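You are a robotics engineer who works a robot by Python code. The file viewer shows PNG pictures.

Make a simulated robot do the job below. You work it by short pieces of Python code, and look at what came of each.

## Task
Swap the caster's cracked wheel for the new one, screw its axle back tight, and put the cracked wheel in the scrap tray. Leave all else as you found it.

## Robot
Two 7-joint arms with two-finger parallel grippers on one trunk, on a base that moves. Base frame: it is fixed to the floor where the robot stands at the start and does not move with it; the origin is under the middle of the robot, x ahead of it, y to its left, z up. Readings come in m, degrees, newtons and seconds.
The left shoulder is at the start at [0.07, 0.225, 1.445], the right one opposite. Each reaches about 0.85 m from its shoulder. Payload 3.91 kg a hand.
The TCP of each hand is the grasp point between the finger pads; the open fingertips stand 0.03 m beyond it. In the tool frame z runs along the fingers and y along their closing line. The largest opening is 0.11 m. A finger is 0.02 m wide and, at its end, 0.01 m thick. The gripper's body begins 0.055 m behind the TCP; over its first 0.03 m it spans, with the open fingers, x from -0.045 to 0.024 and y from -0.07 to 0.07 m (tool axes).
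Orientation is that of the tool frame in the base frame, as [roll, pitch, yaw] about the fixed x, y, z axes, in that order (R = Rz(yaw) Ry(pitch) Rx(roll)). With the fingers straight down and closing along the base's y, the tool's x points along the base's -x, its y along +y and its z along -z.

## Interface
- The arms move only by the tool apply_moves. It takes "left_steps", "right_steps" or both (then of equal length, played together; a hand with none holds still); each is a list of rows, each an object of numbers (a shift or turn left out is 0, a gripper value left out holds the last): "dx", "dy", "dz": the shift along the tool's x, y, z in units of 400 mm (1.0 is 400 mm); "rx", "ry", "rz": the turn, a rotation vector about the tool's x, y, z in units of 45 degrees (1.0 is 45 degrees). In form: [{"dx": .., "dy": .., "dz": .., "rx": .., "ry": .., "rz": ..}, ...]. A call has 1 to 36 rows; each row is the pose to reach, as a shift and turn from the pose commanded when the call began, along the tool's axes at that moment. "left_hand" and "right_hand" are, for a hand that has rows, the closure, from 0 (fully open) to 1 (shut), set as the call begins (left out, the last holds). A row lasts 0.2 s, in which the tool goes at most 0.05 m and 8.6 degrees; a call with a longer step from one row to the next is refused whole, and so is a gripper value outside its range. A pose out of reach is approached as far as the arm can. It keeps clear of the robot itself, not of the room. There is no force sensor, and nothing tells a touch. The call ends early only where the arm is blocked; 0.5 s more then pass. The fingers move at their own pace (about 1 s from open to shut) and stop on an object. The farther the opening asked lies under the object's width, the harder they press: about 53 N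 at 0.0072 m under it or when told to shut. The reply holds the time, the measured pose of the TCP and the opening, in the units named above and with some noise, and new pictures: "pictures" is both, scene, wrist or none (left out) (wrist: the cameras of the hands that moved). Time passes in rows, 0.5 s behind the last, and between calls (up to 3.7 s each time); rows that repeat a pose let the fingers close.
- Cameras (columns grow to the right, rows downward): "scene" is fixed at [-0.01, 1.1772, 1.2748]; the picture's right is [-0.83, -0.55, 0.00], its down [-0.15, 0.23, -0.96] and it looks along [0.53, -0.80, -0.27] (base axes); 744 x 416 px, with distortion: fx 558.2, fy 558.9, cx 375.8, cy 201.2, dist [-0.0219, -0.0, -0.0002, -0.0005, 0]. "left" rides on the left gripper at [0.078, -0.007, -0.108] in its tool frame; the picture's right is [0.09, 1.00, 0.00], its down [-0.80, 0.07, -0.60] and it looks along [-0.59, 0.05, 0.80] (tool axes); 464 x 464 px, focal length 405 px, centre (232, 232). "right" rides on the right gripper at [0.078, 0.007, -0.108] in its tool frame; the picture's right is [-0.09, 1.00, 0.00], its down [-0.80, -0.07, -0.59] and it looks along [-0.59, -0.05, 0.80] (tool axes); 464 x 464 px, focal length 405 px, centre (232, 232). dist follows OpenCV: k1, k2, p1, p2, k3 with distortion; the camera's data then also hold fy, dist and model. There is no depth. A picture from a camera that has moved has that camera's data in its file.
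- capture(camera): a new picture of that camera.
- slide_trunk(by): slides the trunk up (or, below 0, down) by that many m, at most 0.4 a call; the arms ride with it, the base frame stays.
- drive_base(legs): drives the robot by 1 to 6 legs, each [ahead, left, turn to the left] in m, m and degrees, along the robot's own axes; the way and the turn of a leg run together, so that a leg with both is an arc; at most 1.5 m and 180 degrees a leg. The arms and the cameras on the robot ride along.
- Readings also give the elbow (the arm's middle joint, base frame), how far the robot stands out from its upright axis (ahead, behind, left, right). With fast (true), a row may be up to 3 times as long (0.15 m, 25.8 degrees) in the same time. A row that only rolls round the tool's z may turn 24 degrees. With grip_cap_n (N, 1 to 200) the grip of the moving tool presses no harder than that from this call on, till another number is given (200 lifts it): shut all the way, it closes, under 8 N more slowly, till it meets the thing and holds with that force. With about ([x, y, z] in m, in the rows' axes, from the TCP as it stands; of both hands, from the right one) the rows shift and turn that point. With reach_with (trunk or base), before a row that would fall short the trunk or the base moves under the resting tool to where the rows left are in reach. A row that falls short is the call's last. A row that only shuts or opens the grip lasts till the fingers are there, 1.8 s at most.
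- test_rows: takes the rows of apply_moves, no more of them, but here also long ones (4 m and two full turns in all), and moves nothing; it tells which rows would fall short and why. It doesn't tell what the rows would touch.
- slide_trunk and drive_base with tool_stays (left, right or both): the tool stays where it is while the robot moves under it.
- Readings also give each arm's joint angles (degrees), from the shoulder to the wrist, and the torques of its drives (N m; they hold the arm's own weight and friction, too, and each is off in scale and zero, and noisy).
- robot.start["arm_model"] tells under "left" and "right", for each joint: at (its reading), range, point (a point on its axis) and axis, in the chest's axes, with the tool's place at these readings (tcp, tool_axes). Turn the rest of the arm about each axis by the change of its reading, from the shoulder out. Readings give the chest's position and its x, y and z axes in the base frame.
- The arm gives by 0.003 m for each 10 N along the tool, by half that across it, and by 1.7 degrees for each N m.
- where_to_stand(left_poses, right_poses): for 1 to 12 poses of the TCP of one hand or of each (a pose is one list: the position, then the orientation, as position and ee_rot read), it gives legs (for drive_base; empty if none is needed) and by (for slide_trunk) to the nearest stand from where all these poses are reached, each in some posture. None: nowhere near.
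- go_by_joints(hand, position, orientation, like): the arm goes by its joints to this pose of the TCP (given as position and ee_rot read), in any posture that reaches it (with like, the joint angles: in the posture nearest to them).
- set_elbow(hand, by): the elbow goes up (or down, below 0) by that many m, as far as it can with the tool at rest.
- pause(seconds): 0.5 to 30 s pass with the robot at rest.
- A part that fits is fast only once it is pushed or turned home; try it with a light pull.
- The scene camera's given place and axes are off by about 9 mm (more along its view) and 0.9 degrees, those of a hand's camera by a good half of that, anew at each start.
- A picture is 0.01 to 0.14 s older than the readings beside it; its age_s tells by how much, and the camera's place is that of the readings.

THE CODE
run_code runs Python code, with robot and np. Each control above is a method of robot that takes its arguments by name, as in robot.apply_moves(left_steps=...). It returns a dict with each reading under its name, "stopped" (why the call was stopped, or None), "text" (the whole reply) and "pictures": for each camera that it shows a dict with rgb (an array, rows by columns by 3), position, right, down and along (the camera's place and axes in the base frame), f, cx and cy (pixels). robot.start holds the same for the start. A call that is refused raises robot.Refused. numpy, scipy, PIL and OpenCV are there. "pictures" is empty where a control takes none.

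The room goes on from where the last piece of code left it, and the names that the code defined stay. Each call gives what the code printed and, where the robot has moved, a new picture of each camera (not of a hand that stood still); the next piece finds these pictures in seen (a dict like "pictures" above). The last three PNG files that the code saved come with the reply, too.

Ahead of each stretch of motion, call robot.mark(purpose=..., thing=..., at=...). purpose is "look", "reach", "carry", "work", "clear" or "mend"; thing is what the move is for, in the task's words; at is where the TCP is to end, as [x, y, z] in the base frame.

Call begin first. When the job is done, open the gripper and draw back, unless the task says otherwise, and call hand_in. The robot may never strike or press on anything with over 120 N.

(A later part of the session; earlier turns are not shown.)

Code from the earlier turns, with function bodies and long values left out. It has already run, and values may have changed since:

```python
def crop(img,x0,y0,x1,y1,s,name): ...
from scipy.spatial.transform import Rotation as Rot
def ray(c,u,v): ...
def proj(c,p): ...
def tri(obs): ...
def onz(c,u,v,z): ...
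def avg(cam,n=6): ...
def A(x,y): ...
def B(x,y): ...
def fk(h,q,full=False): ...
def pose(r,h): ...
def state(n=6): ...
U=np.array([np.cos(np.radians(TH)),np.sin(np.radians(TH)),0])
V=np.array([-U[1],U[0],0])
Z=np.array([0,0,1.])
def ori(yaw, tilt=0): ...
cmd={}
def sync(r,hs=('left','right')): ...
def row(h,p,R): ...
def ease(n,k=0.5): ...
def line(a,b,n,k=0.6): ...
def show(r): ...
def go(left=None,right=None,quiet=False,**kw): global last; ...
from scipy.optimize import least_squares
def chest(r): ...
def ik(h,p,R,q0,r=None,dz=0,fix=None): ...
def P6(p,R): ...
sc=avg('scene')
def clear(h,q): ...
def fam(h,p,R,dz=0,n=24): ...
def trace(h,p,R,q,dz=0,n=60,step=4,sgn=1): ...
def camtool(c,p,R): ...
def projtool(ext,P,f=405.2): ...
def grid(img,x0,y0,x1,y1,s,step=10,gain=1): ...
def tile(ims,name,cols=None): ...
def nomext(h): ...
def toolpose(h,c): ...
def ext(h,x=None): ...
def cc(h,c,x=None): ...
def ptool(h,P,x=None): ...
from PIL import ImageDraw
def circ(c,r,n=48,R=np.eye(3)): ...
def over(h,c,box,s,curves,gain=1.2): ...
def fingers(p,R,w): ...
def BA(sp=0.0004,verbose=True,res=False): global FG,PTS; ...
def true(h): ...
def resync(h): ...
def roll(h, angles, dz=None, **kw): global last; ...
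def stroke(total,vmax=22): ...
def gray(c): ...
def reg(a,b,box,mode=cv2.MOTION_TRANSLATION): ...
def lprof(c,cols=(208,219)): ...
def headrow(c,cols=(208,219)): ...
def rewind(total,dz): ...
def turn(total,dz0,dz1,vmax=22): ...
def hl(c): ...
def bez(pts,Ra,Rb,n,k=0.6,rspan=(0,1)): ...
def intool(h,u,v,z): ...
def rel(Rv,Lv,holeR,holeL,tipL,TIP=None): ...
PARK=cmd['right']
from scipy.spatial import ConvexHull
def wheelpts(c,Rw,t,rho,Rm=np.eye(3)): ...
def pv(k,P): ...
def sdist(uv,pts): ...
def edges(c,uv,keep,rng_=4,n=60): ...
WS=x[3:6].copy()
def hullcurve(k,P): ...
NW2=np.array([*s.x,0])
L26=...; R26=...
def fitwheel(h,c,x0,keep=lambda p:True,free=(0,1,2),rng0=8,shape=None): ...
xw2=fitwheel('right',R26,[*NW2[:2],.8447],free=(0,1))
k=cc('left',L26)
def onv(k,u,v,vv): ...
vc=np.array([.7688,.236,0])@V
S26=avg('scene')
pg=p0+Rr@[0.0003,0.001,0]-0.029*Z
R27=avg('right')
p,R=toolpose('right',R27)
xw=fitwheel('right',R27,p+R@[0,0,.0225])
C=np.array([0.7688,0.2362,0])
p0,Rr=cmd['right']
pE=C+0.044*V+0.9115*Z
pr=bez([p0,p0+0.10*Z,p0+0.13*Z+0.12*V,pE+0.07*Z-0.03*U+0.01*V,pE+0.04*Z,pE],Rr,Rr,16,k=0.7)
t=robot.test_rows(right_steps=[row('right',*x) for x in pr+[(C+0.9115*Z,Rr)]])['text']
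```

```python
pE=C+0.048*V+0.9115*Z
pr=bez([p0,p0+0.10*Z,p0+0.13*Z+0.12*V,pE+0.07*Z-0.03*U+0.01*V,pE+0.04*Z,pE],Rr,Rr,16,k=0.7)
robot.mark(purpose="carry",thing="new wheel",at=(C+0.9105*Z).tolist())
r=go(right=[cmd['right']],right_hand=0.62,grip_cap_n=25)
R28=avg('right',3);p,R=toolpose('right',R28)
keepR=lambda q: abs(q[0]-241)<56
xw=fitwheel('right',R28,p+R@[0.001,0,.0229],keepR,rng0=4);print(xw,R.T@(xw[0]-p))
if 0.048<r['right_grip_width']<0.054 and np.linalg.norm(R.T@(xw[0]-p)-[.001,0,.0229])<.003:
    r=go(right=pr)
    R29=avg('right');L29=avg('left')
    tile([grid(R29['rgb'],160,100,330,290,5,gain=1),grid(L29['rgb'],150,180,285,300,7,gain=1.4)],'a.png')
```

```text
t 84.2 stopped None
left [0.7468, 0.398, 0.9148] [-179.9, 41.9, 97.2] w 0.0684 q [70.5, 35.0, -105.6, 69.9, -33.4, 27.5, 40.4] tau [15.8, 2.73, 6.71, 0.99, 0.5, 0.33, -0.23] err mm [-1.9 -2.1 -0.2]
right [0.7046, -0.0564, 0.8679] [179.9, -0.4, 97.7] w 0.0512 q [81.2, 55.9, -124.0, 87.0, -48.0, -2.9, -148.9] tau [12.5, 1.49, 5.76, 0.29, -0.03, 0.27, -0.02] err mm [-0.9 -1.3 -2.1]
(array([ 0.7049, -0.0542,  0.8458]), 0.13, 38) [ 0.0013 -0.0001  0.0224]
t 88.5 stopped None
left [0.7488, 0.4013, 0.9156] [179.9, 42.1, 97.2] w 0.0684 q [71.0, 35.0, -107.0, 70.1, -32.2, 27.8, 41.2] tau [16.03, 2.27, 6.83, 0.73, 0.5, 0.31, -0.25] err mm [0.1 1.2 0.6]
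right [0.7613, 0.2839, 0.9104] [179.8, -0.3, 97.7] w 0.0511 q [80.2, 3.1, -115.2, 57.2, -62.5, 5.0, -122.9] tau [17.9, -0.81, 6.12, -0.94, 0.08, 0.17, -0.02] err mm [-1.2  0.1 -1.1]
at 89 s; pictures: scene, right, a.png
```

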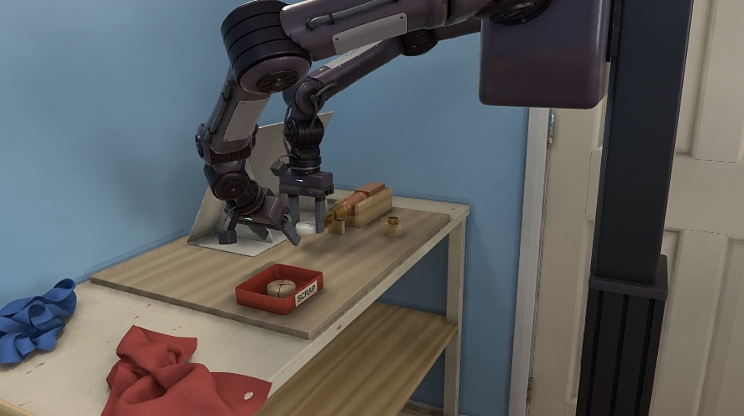

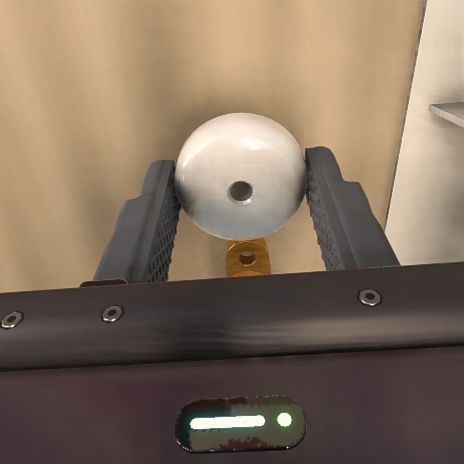

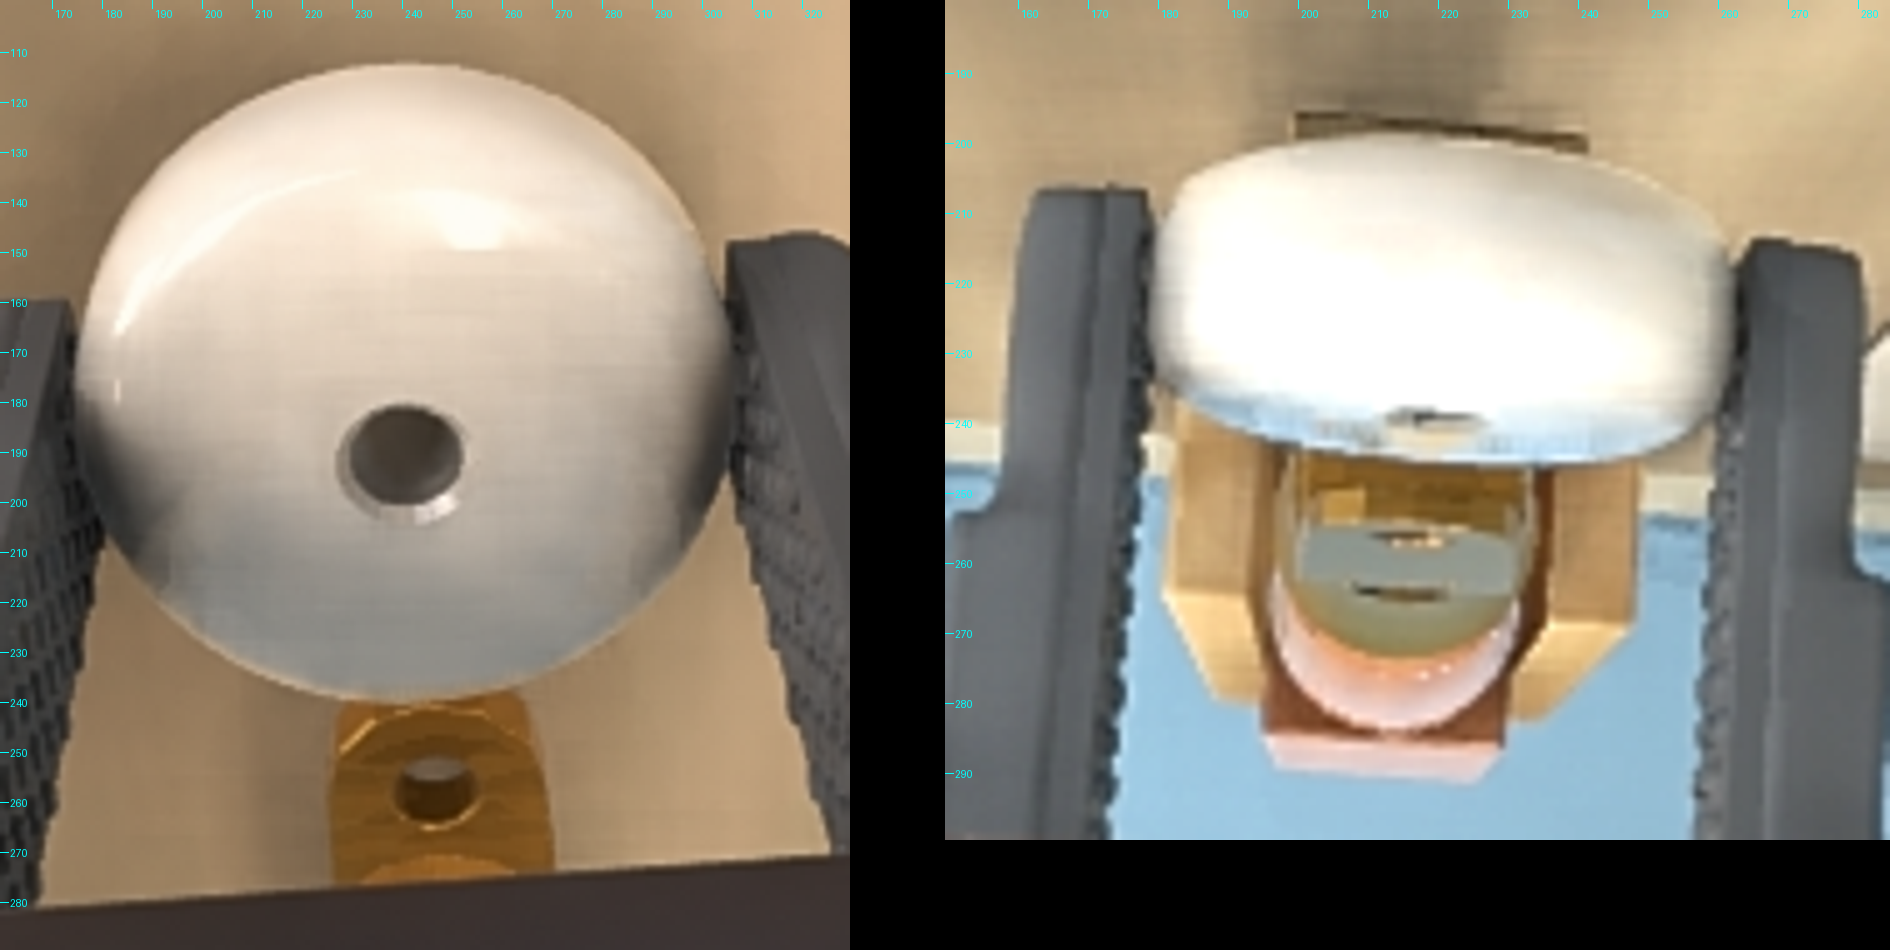

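```python
def lshift(c):
    return reg(L26,c,(190,255,240,292))
def leftcal(c):
    # left camera turned so that the fork's top hole falls on its known place
    k=dict(cc('left',c));d,q=lshift(c);uv=np.array([215.7,256.2])+d
    o,a=ray(k,*uv);b=np.array([C[0],C[1],.9020])-o;b/=np.linalg.norm(b)
    Q=Rot.from_rotvec(np.cross(a,b)).as_matrix()
    for n in ('right','down','along'): k[n]=Q@k[n]
    return k,d,q
k26,_,_=leftcal(L26);vc=C@V
for nm,uv,dv in [('low top',(217.5,220.2),.0105),('low hole',(219,223),0),('up under',(216.5,248.6),.0105),('up hole',(215.7,256.2),0)]:
    q=onv(k26,*uv,vc+dv);print(nm,round(q@U,4),round(q[2],4))
def fitL(c,x0,keep,rng0=5):
    k,d,q=leftcal(c);x=np.array(x0,float);t=WS[1]
    for it in range(3):
        e=edges(c,pv(k,wheelpts(x,WS[0],t,WS[2])),keep,rng_=rng0 if it==0 else 2)
        s=least_squares(lambda y:sdist(pv(k,wheelpts(x+y[0]*U+y[1]*Z,WS[0],y[2],WS[2])),e),[0,0,t],x_scale=.001,loss='soft_l1',f_scale=.5);x=x+s.x[0]*U+s.x[1]*Z;t=s.x[2]
    return x,t,np.std(s.fun),len(e),k,d,q
p,R=toolpose('right',R29);kR=cc('right',R29)
xw=fitwheel('right',R29,p+R@[0.0013,0,.0224],lambda q:abs(q[0]-241)<56,rng0=3);WT=R.T@(xw[0]-p);print('in tool',WT,xw)
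lh=onz(kR,246.7,257.8,.8770);print('lower hole',lh,'wheel rel u,v',(xw[0]-lh)@U,(xw[0]-lh)@V)
x0=C+((xw[0]-lh)@V)*V+.888*Z
o=fitL(L29,x0,lambda q:True);print(o[:4],o[5:],'u',(o[0]-C)@U)
uv=pv(o[4],wheelpts(o[0],WS[0],o[1],WS[2]));im=grid(L29['rgb'],165,185,275,270,10);d=ImageDraw.Draw(im);hh=ConvexHull(uv).vertices
d.line([tuple((uv[i]-[165,185]+.5)*10) for i in np.r_[hh,hh[:1]]],fill='red');im.save('a.png')
print('wheel hole z',onv(o[4],219.5,240.3,x0@V))
```

```text
low top 0.7922 0.8771
low hole 0.7937 0.8767
up under 0.793 0.898
up hole 0.7931 0.902
in tool [ 0.0014 -0.0001  0.0224] (array([0.7619, 0.2851, 0.8896]), 0.47, 38)
lower hole [0.7683 0.234  0.877 ] wheel rel u,v 0.0003210854932357357 0.05151051432923163
(array([0.7628, 0.2874, 0.8889]), np.float64(0.010297187803903284), np.float64(0.36879537363764303), 59) (array([-0.3755, -0.0583], dtype=float32), 0.9646916573922093) u 0.0006885683128529899
wheel hole z [0.7627 0.2874 0.8993]
at 89 s; pictures: a.png
```

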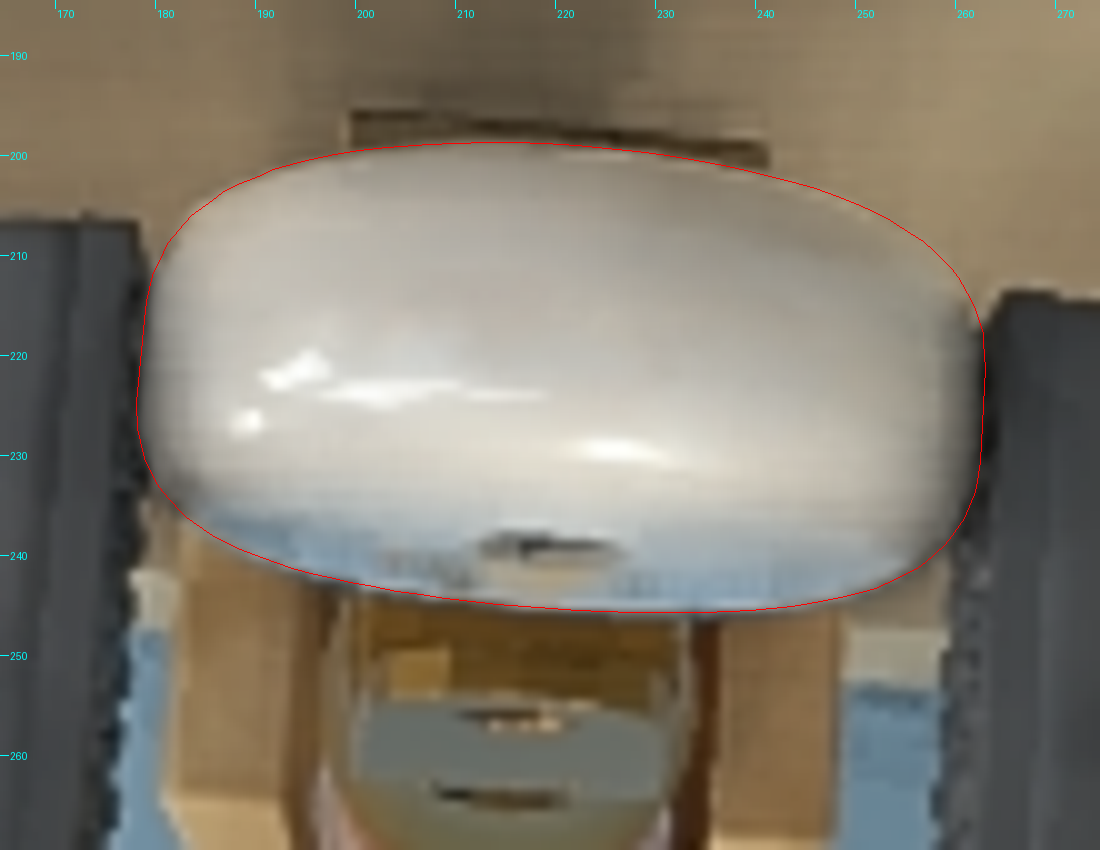

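```python
p0,Rr=cmd['right'];dd=-0.0014*Z-0.0004*U
r=go(right=[(p0+dd*f-v*V,Rr) for f,v in ((.5,.004),(1,.011),(1,.017),(1,.020))],quiet=True)
R30=avg('right');L30=avg('left');p,R=toolpose('right',R30);print(p)
o=fitL(L30,C+.0305*V+.8875*Z,lambda q:not(q[1]>240 and 198<q[0]<236));print(o[:4],o[5:],'u',(o[0]-C)@U)
tile([grid(R30['rgb'],185,160,300,285,7,gain=1.2),grid(L30['rgb'],170,190,270,275,9,gain=1.2)],'a.png')
```

```text
[0.764  0.2639 0.91  ]
(array([0.7647, 0.2664, 0.887 ]), np.float64(0.010467461502101644), np.float64(0.41680273886720165), 49) (array([-0.2307, -0.1312], dtype=float32), 0.953633769124836) u -0.00014405606597879623
at 90 s; pictures: scene, right, a.png
```

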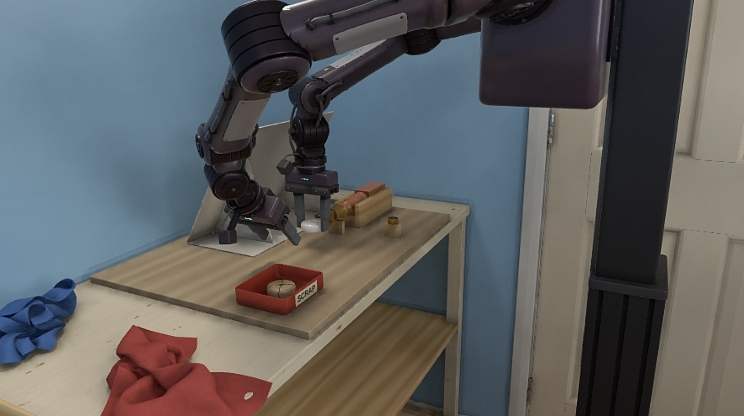

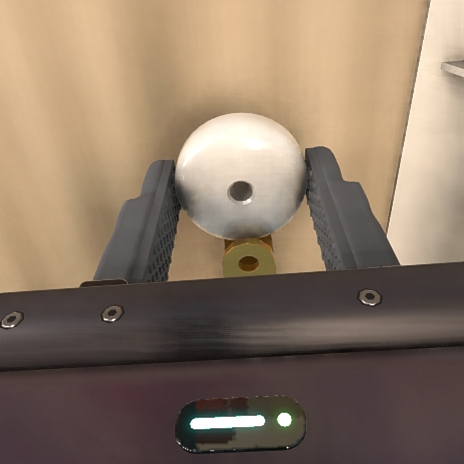

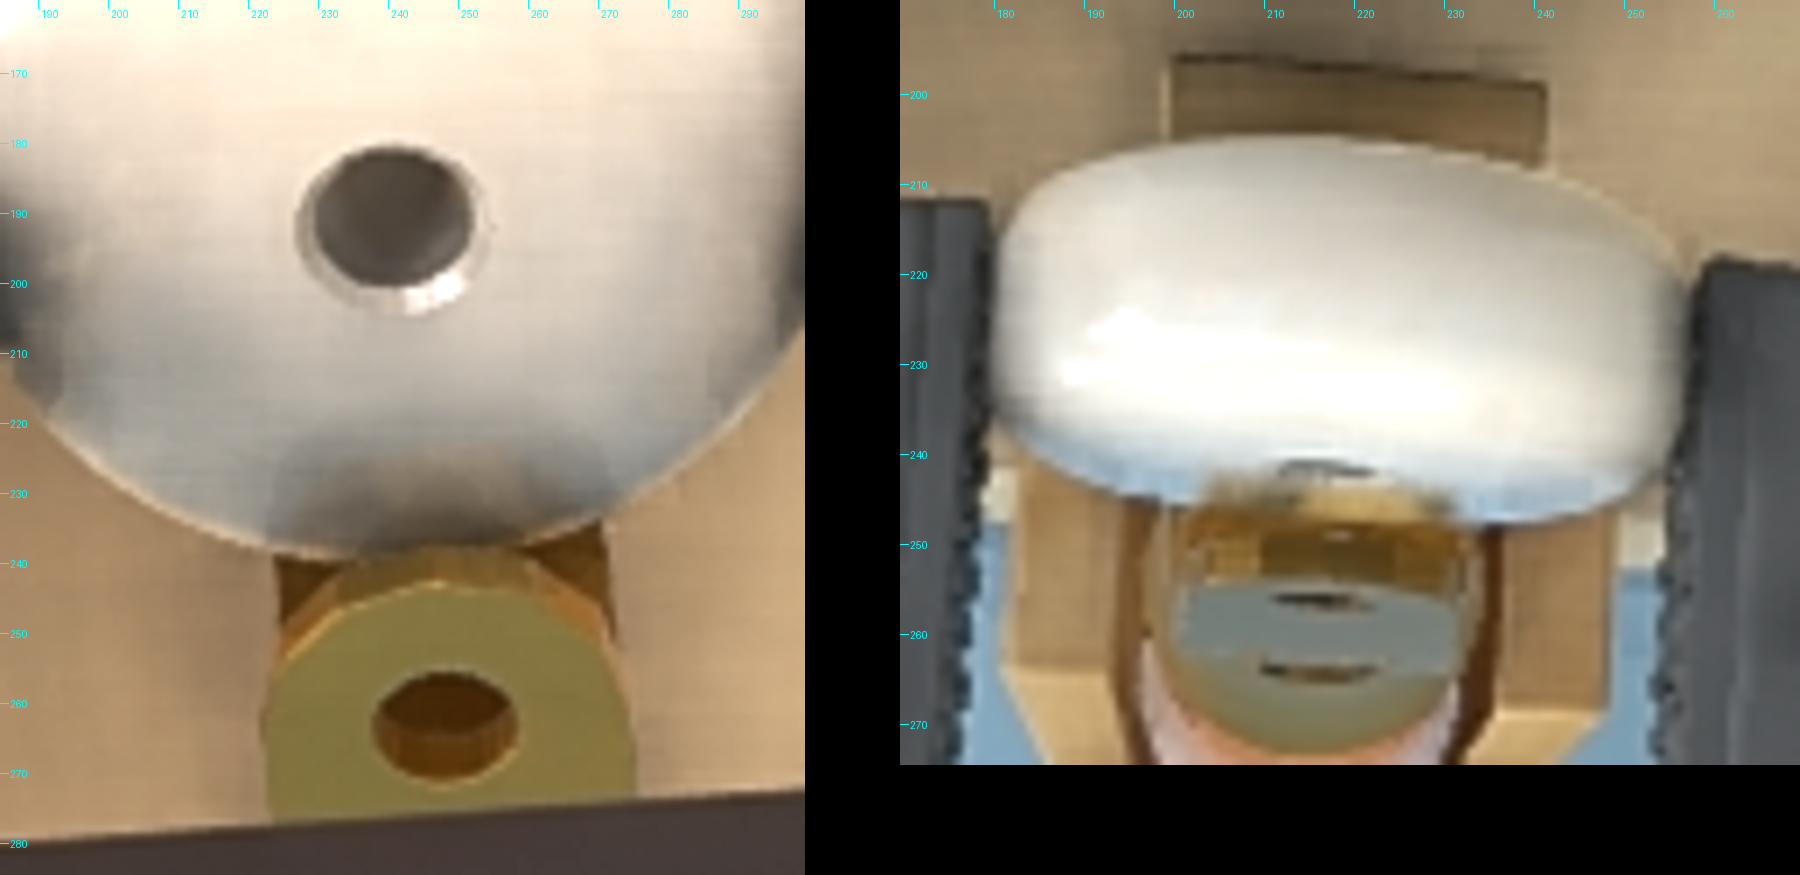

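```python
wh=intool('right',240.6,192.2,.0122);ch=intool('right',248.0,263.5,.0074);print(wh,ch,'target px',ptool('right',[wh[0],wh[1],.0074]))
p0,Rr=cmd['right'];d=Rr@np.array([*(ch-wh)[:2],0]);print(d@U,d@V)
pl_=p0+d+0.0003*Z
path=[(p0+(pl_-p0)*f+0.0003*Z*(1-f),Rr) for f in (.08,.2,.36,.54,.72,.87,.96,1)]
r=go(right=path)
R31=avg('right');L31=avg('left')
o=fitL(L31,C+.8875*Z,lambda q:not(q[1]>240 and 195<q[0]<238) and not (q[1]<220 and 200<q[0]<238));print(o[:4],o[5:],'u',(o[0]-C)@U)
tile([grid(R31['rgb'],205,160,280,240,11,gain=1.3,step=5),grid(L31['rgb'],170,190,270,275,9,gain=1.2)],'a.png')
```

```text
[ 0.0018 -0.0001  0.0122] [-0.0301  0.0004  0.0074] target px [240.8344 198.9251]
0.0005456758283609885 -0.0319241730738275
t 91.4 stopped None
left [0.7488, 0.4011, 0.9157] [179.9, 42.1, 97.2] w 0.0684 q [71.0, 35.0, -107.0, 70.0, -32.2, 27.8, 41.2] tau [15.98, 2.51, 6.64, 0.69, 0.49, 0.33, -0.24] err mm [0.1 1.  0.7]
right [0.7691, 0.2302, 0.9102] [179.9, -0.3, 97.7] w 0.0511 q [81.4, 11.9, -115.9, 64.3, -60.8, 3.8, -125.0] tau [17.64, -0.33, 6.4, -0.52, 0.04, 0.08, -0.01] err mm [-0.4 -2.1 -0.2]
(array([0.7697, 0.2363, 0.8877]), np.float64(0.010144645987861087), np.float64(0.5136183156834041), 33) (array([-0.3558, -0.0119], dtype=float32), 0.9593025545445355) u 0.0008923734316135277
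at 91 s; pictures: scene, right, a.png
```

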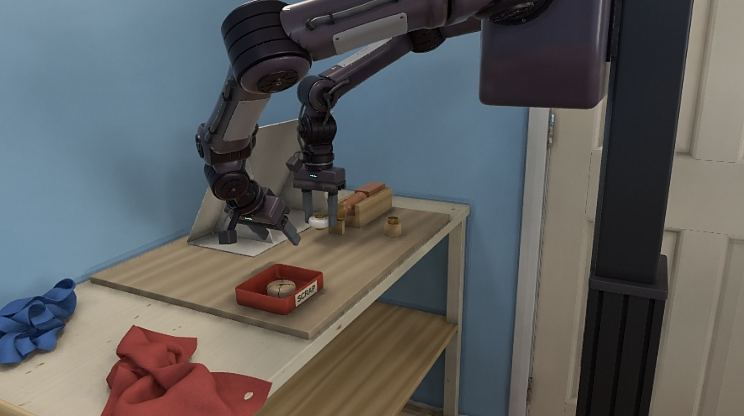

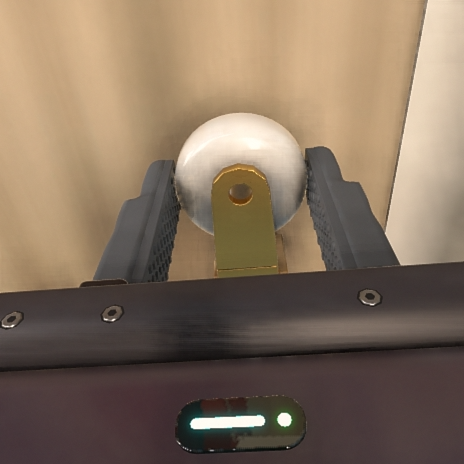

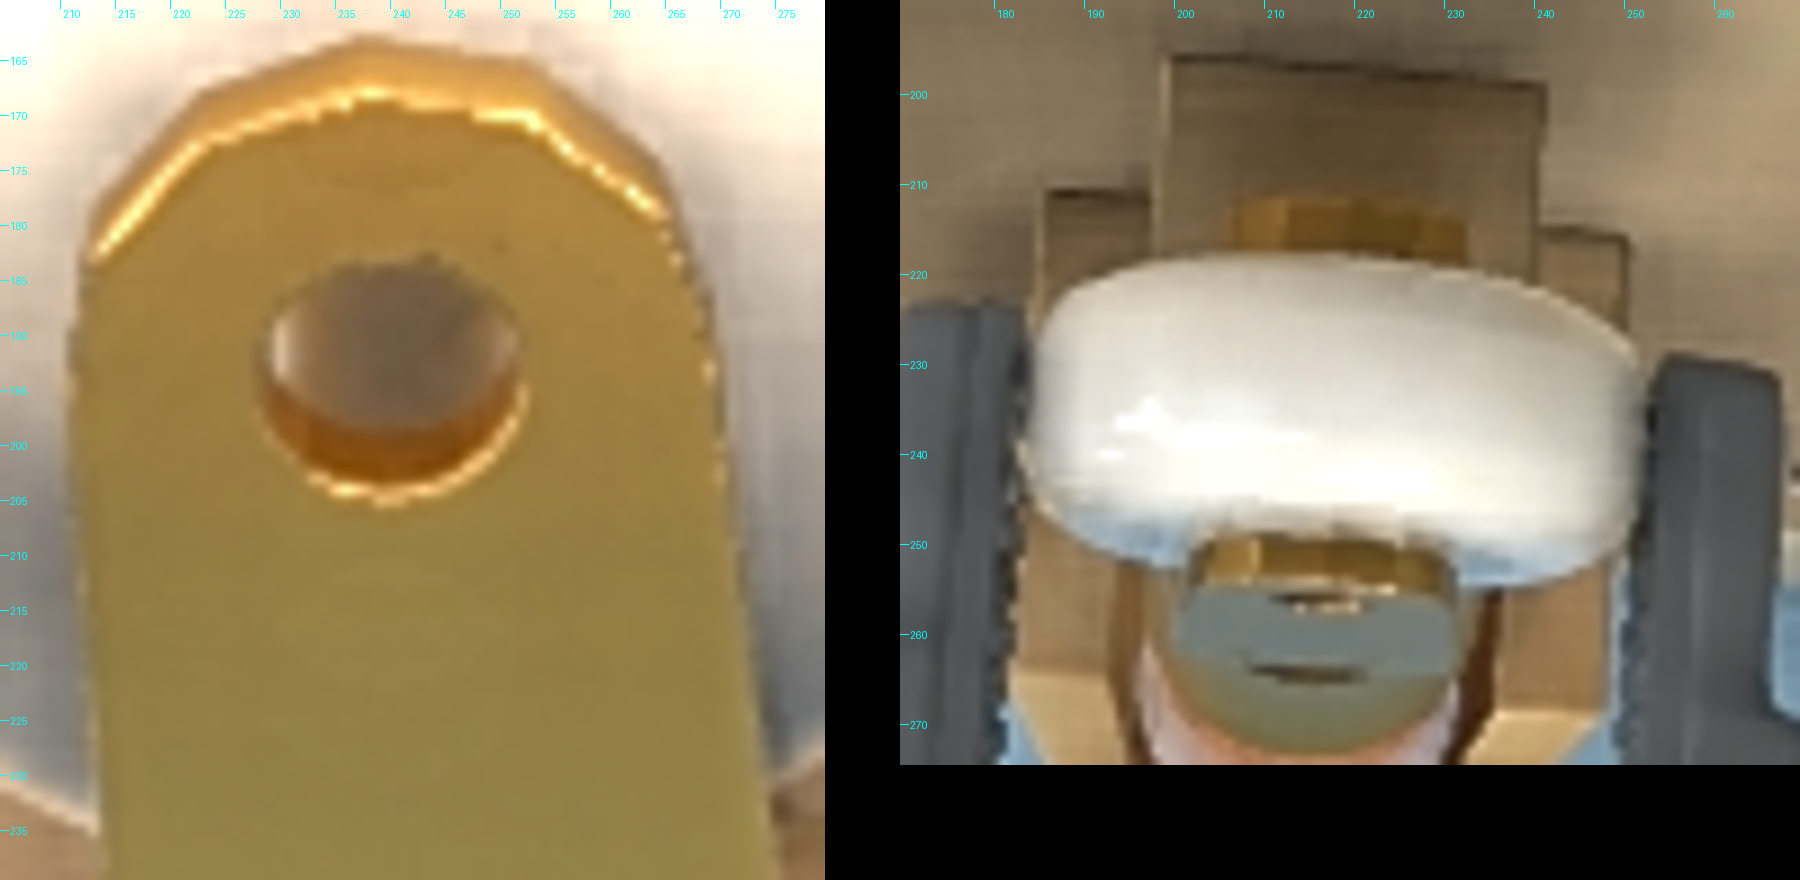

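```python
print(reg(R30,R31,(178,108,303,160)))
p0,Rr=cmd['right'];dd=0.0021*V-0.0004*U-0.0002*Z
r=go(right=[(p0+dd*f,Rr) for f in (.5,1)],quiet=True)
R32=avg('right');L32=avg('left');print('wheel',reg(R30,R32,(178,108,303,160)),'cheek',reg(R31,R32,(218,172,265,212)))
o=fitL(L32,C+.8875*Z,lambda q:not(q[1]>240 and 195<q[0]<238) and not (q[1]<220 and 200<q[0]<238));print(o[:4],o[5:],'u',(o[0]-C)@U)
tile([grid(R32['rgb'],205,160,280,240,11,gain=1.3,step=5),grid(L32['rgb'],170,190,270,275,9,gain=1.2)],'a.png')
```

```text
(array([ 0.1324, -0.2131], dtype=float32), 0.9948571835017864)
wheel (array([ 0.0871, -0.123 ], dtype=float32), 0.996324830316975) cheek (array([-0.3273,  3.1858], dtype=float32), 0.9195605834262381)
(array([0.7701, 0.2364, 0.8873]), np.float64(0.010255901384582496), np.float64(0.4054935086690188), 33) (array([-0.3092,  0.029 ], dtype=float32), 0.9616268873702152) u 0.0013162748743820428
at 92 s; pictures: scene, a.png
```

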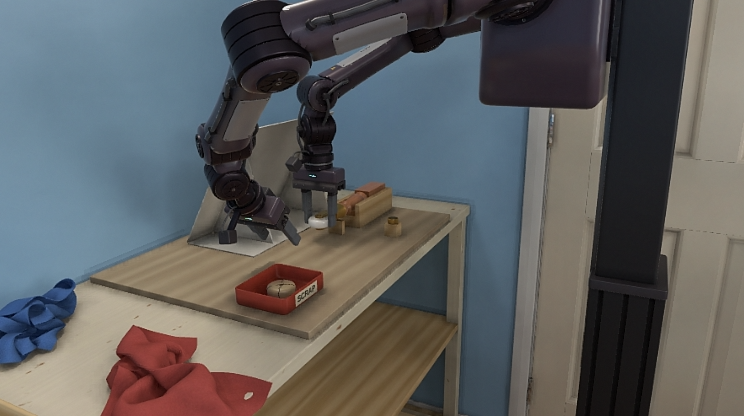

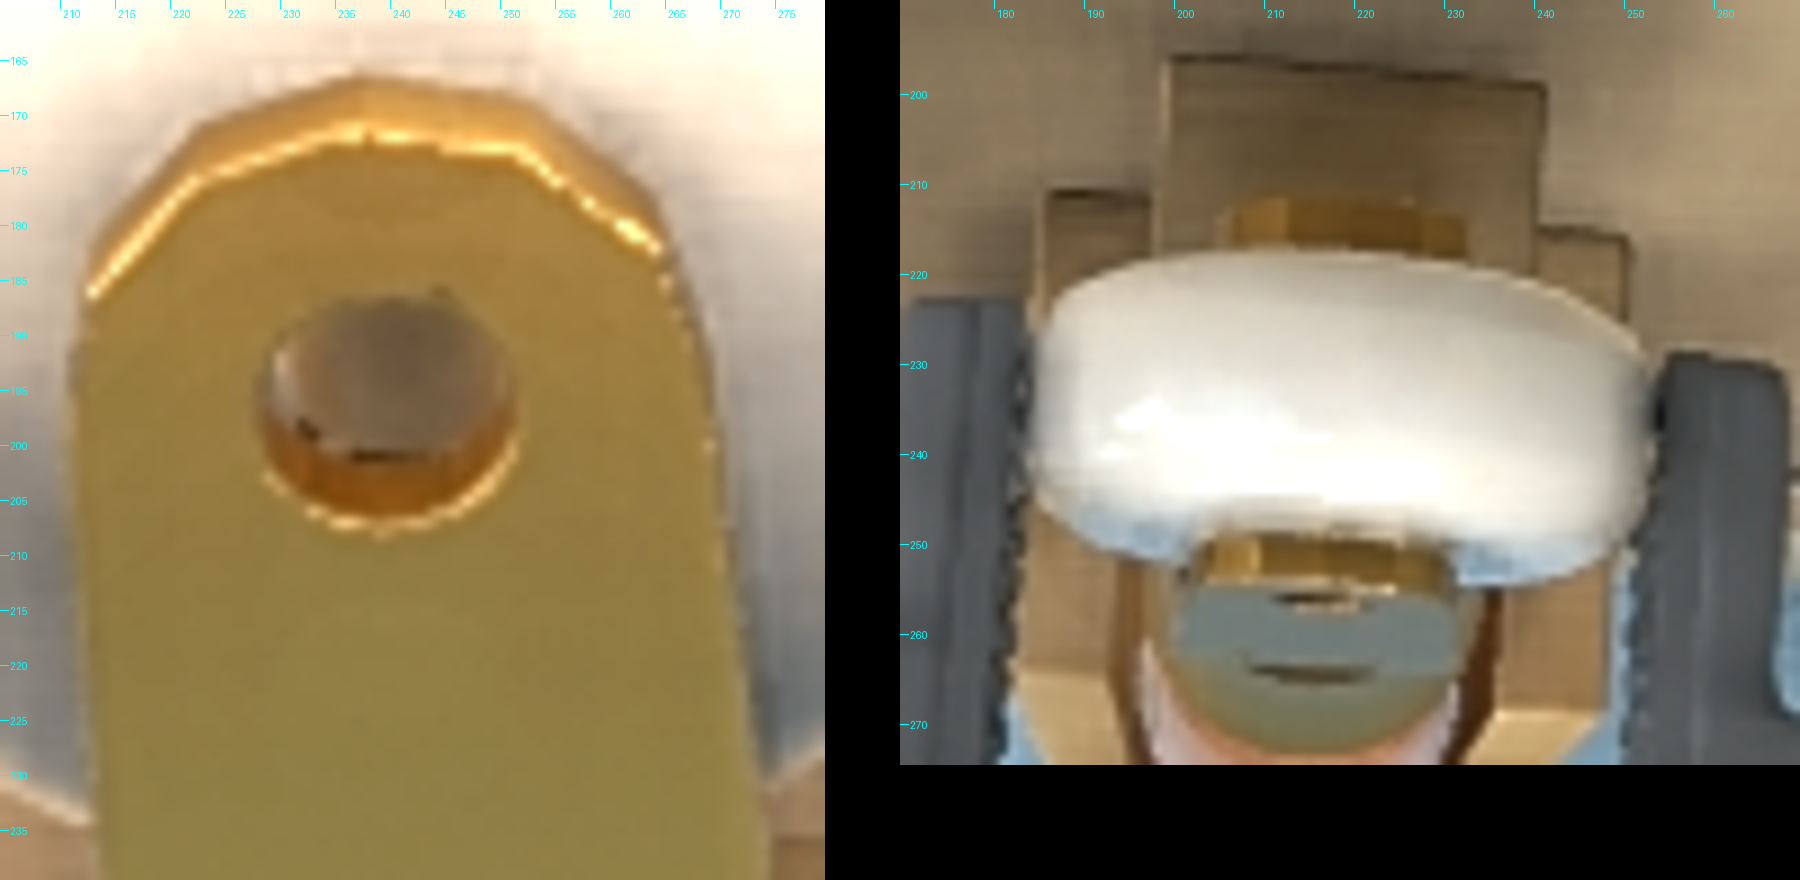

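```python
p0,Rr=cmd['right'];dd=0.0008*V-0.0008*U
r=go(right=[(p0+dd*f,Rr) for f in (1,1)],quiet=True)
R33=avg('right');L33=avg('left');print('wheel',reg(R30,R33,(178,108,303,160)),'cheek',reg(R31,R33,(218,172,265,212)))
o=fitL(L33,C+.8875*Z,lambda q:not(q[1]>240 and 195<q[0]<238) and not (q[1]<220 and 200<q[0]<238));print(o[:4],o[5:],'u',(o[0]-C)@U)
tile([grid(R33['rgb'],205,160,280,240,11,gain=1.3,step=5),grid(L33['rgb'],170,190,270,275,9,gain=1.2)],'a.png')
```

```text
wheel (array([ 0.079 , -0.0737], dtype=float32), 0.9974705031436282) cheek (array([ 2.4489, -0.8237], dtype=float32), 0.5135915309037669)
(array([0.7692, 0.2363, 0.8872]), np.float64(0.01033594626977194), np.float64(0.3524332487566996), 32) (array([-0.2972, -0.0213], dtype=float32), 0.9600255757863103) u 0.0004521047714495279
at 93 s; pictures: scene, a.png
```

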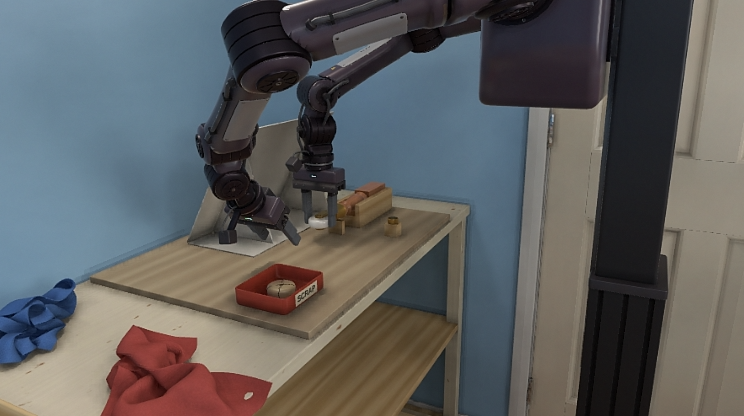

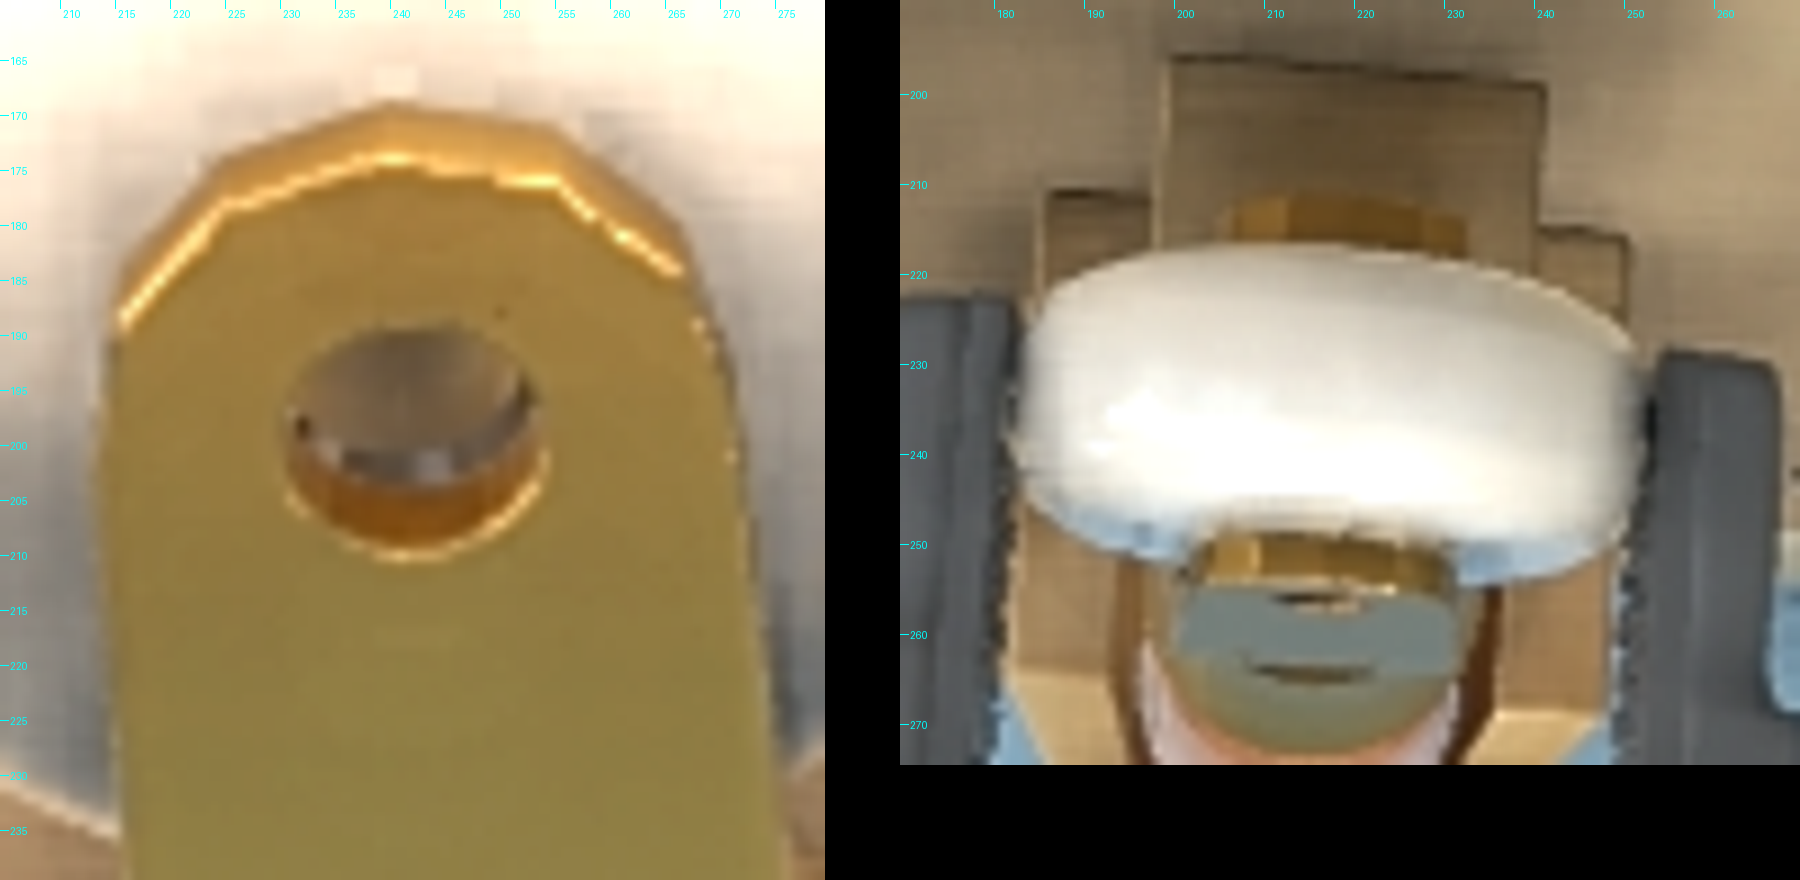

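```python
CW=cmd['right'][0].copy();print(CW)
robot.mark(purpose="clear",thing="new wheel",at=(CW+0.04*Z).tolist())
r=go(right=[cmd['right']],right_hand=0.41,grip_cap_n=200,quiet=True)
R34=avg('right');L34=avg('left');print(r['right_grip_width'],'wheel',reg(R33,R34,(190,108,290,160)),'cheek',reg(R33,R34,(218,176,265,215)))
tile([grid(R34['rgb'],205,160,280,240,11,gain=1.3,step=5),grid(L34['rgb'],170,190,270,275,9,gain=1.2)],'a.png')
```

```text
[0.7679 0.235  0.9102]
0.0653 wheel (array([0.5773, 0.3948], dtype=float32), 0.9970567006954282) cheek (array([0.9276, 1.2791], dtype=float32), 0.9180955754019476)
at 93 s; pictures: scene, right, a.png
```

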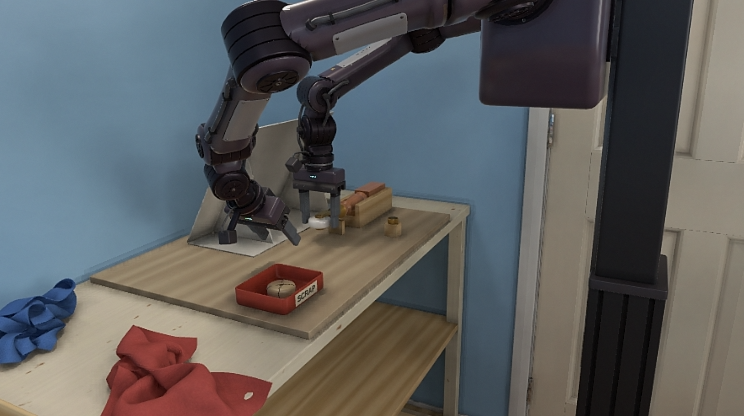

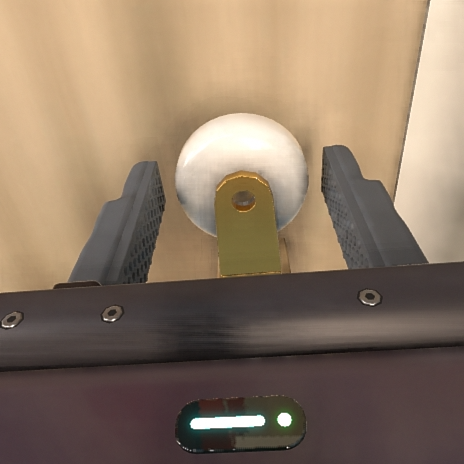

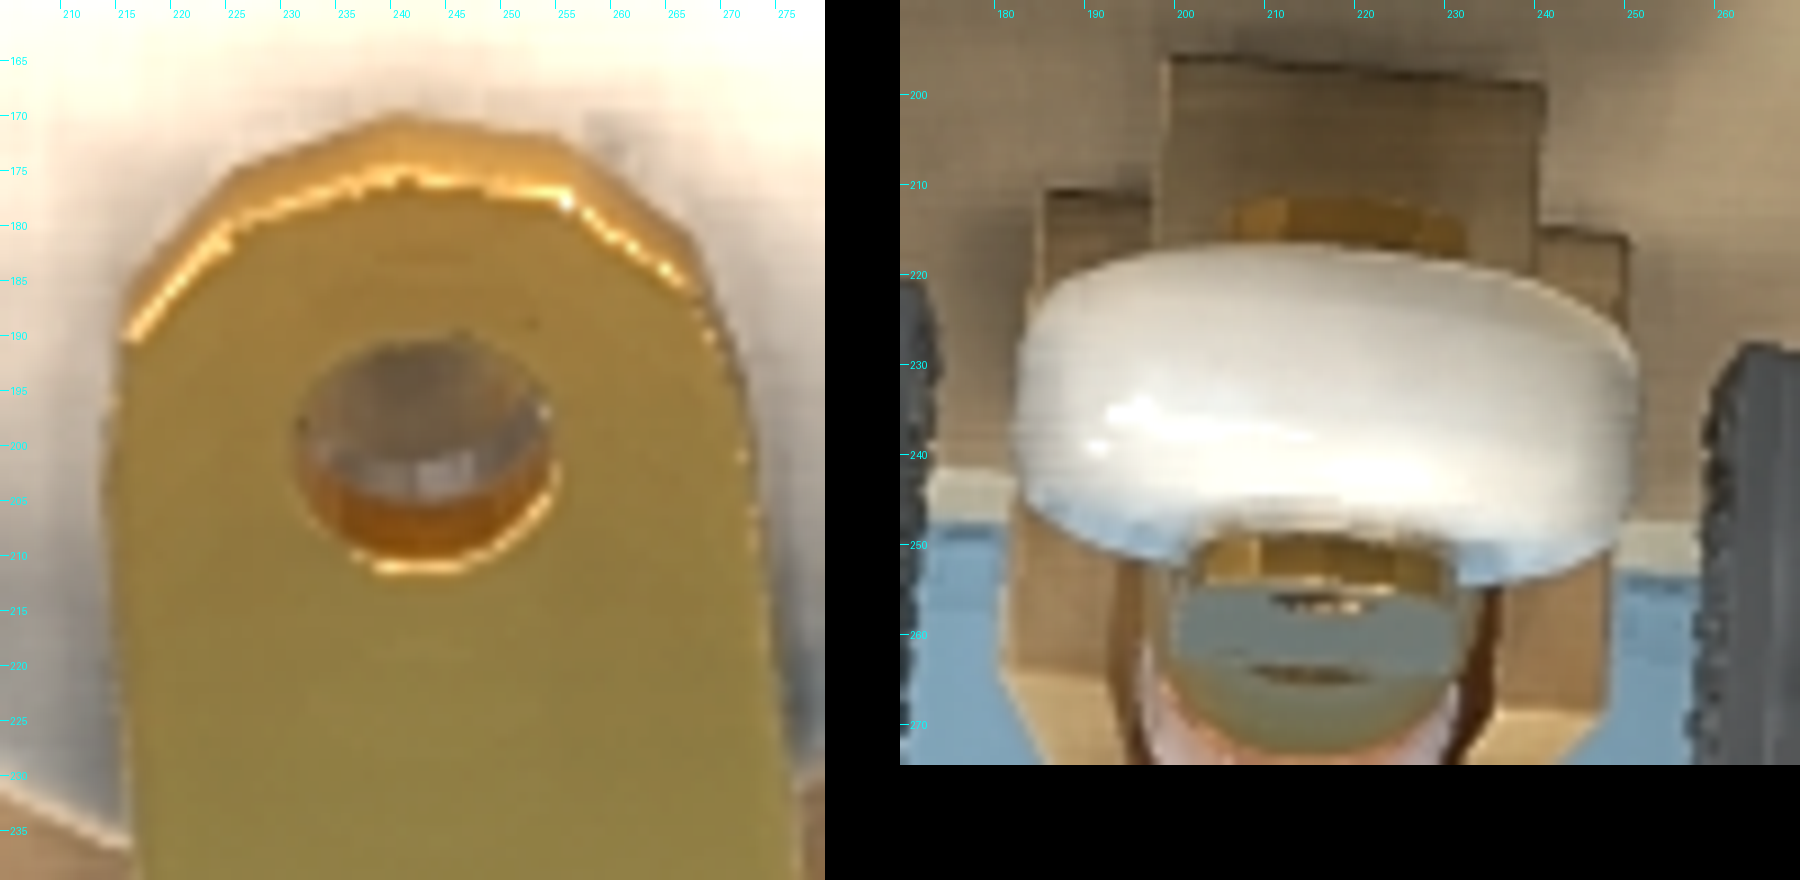

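```python
p0,Rr=cmd['right'];pB=np.array([PARK[0][0],PARK[0][1],0])+0.0005*U
up=[(p0+z*Z,Rr) for z in (0.006,0.018,0.033)]
pr=up+bez([p0+0.033*Z,p0+0.065*Z,pB+0.985*Z,pB+0.918*Z],Rr,Rr,9,k=0.3)
print([ (round(x[0]@V,3),round(x[0]@U,3),round(x[0][2],3)) for x in pr])
robot.mark(purpose="reach",thing="caster's axle",at=(pB+0.898*Z).tolist())
r=go(right=pr)
R35=avg('right');L35=avg('left')
tile([grid(R35['rgb'],185,85,300,205,7,gain=1.1),grid(L35['rgb'],170,190,270,275,9,gain=1.2)],'a.png')
```

```text
[(np.float64(0.133), np.float64(0.792), np.float64(0.916)), (np.float64(0.133), np.float64(0.792), np.float64(0.928)), (np.float64(0.133), np.float64(0.792), np.float64(0.943)), (np.float64(0.125), np.float64(0.784), np.float64(0.956)), (np.float64(0.111), np.float64(0.769), np.float64(0.963)), (np.float64(0.095), np.float64(0.751), np.float64(0.967)), (np.float64(0.077), np.float64(0.732), np.float64(0.968)), (np.float64(0.059), np.float64(0.713), np.float64(0.966)), (np.float64(0.042), np.float64(0.695), np.float64(0.96)), (np.float64(0.027), np.float64(0.679), np.float64(0.951)), (np.float64(0.017), np.float64(0.668), np.float64(0.935)), (np.float64(0.014), np.float64(0.664), np.float64(0.918))]
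t 96.8 stopped None
left [0.7481, 0.3999, 0.9159] [179.9, 42.1, 97.2] w 0.0684 q [71.0, 34.8, -107.0, 69.8, -32.2, 27.9, 41.2] tau [15.95, 1.68, 6.35, 0.46, 0.48, 0.33, -0.21] err mm [-0.6 -0.2  0.9]
right [0.6569, 0.0984, 0.9165] [179.9, -0.3, 97.2] w 0.0653 q [83.9, 43.4, -118.6, 103.1, -58.3, -11.5, -122.3] tau [13.2, -0.16, 6.94, 0.99, -0.08, 0.12, 0.04] err mm [ 0.  -1.8 -1.5]
at 97 s; pictures: scene, right, a.png
```

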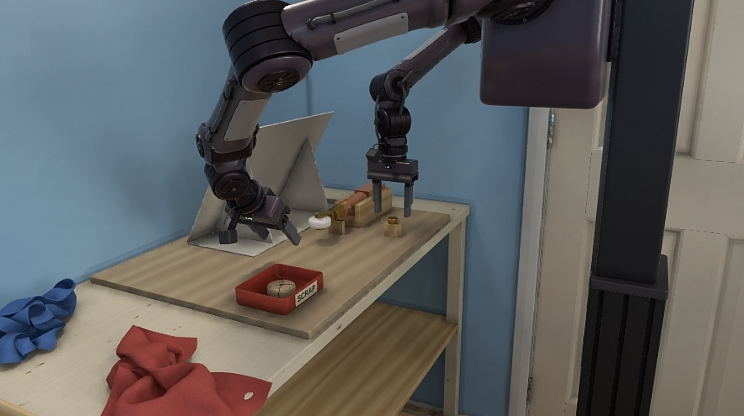

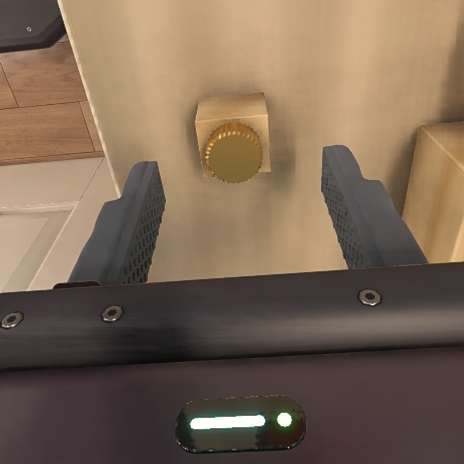

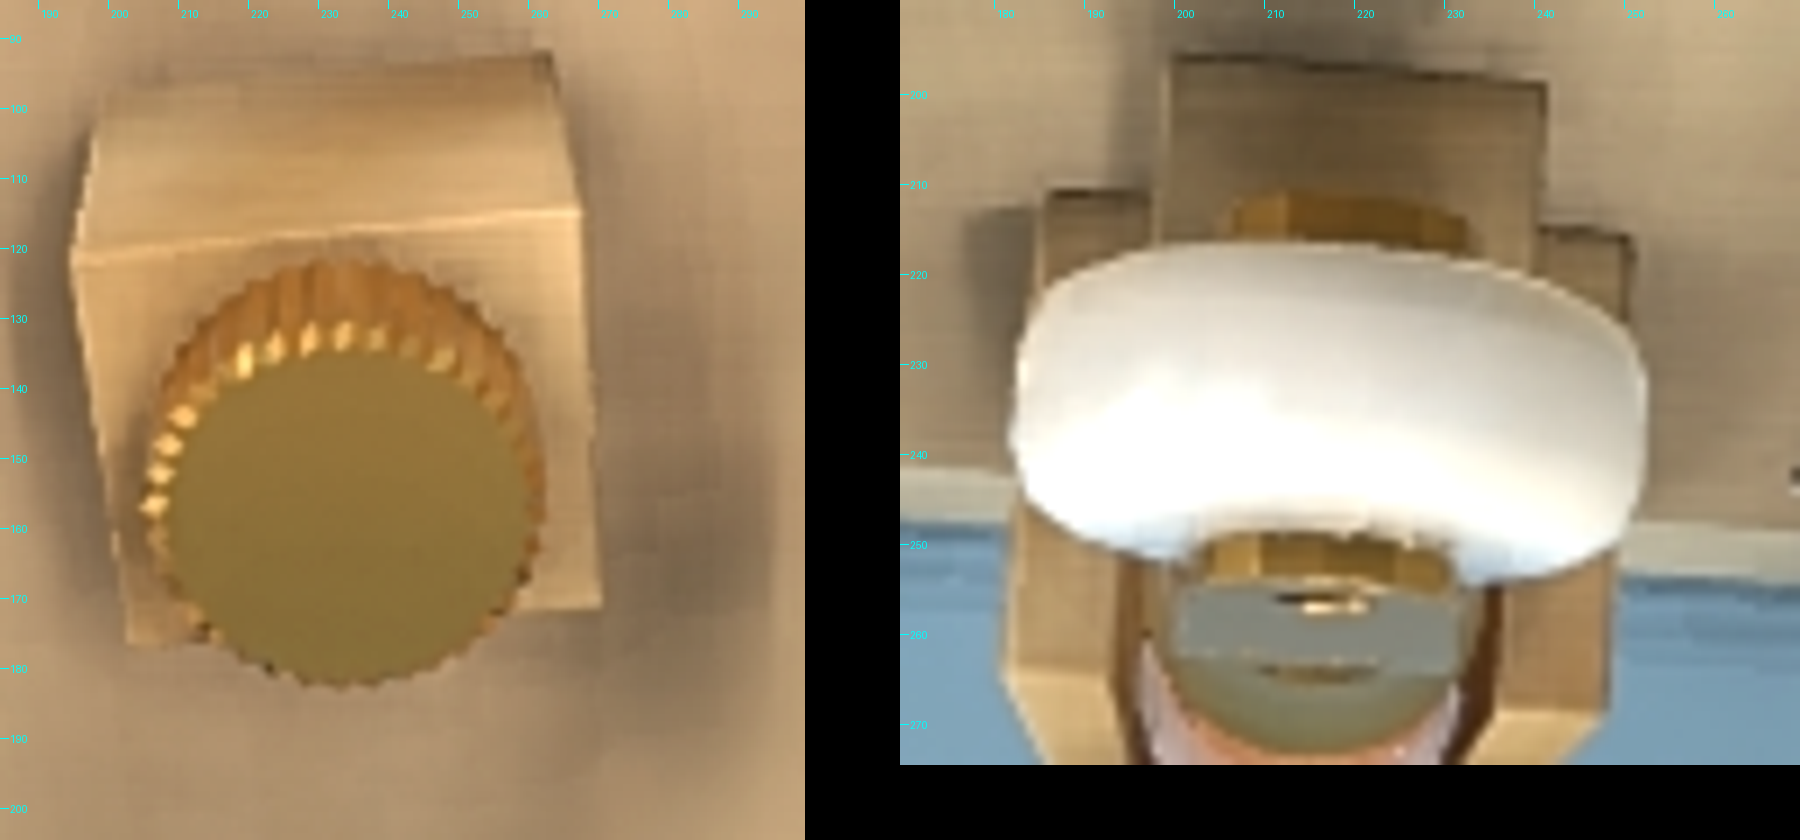

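```python
hh=intool('right',233.7,157.5,.0387);print(hh)
p0,Rr=cmd['right'];pg=p0+Rr@np.array([hh[0]-.0008,hh[1]+.0003,0])-0.0187*Z
r=go(right=line(cmd['right'],(pg,Rr),4,k=.9),right_hand=0.66)
R36=avg('right')
tile([grid(R36['rgb'],180,105,305,225,7,gain=1.1)],'a.png')
print(ptool('right',[.0008,-.0003,.020]))
```

```text
[ 0.0034 -0.0025  0.0387]
t 98.0 stopped None
left [0.7481, 0.3998, 0.9159] [179.9, 42.1, 97.2] w 0.0684 q [71.0, 34.8, -107.0, 69.8, -32.2, 27.9, 41.2] tau [15.95, 2.57, 6.62, 0.42, 0.45, 0.36, -0.23] err mm [-0.6 -0.3  0.9]
right [0.6559, 0.1017, 0.8982] [180.0, -0.4, 97.6] w 0.0375 q [81.5, 41.8, -119.3, 101.0, -56.2, -12.6, -123.4] tau [13.28, 0.19, 6.72, 1.45, -0.01, 0.15, 0.03] err mm [ 1.6 -0.7 -1.1]
[239.9912 184.1463]
at 98 s; pictures: scene, right, a.png
```

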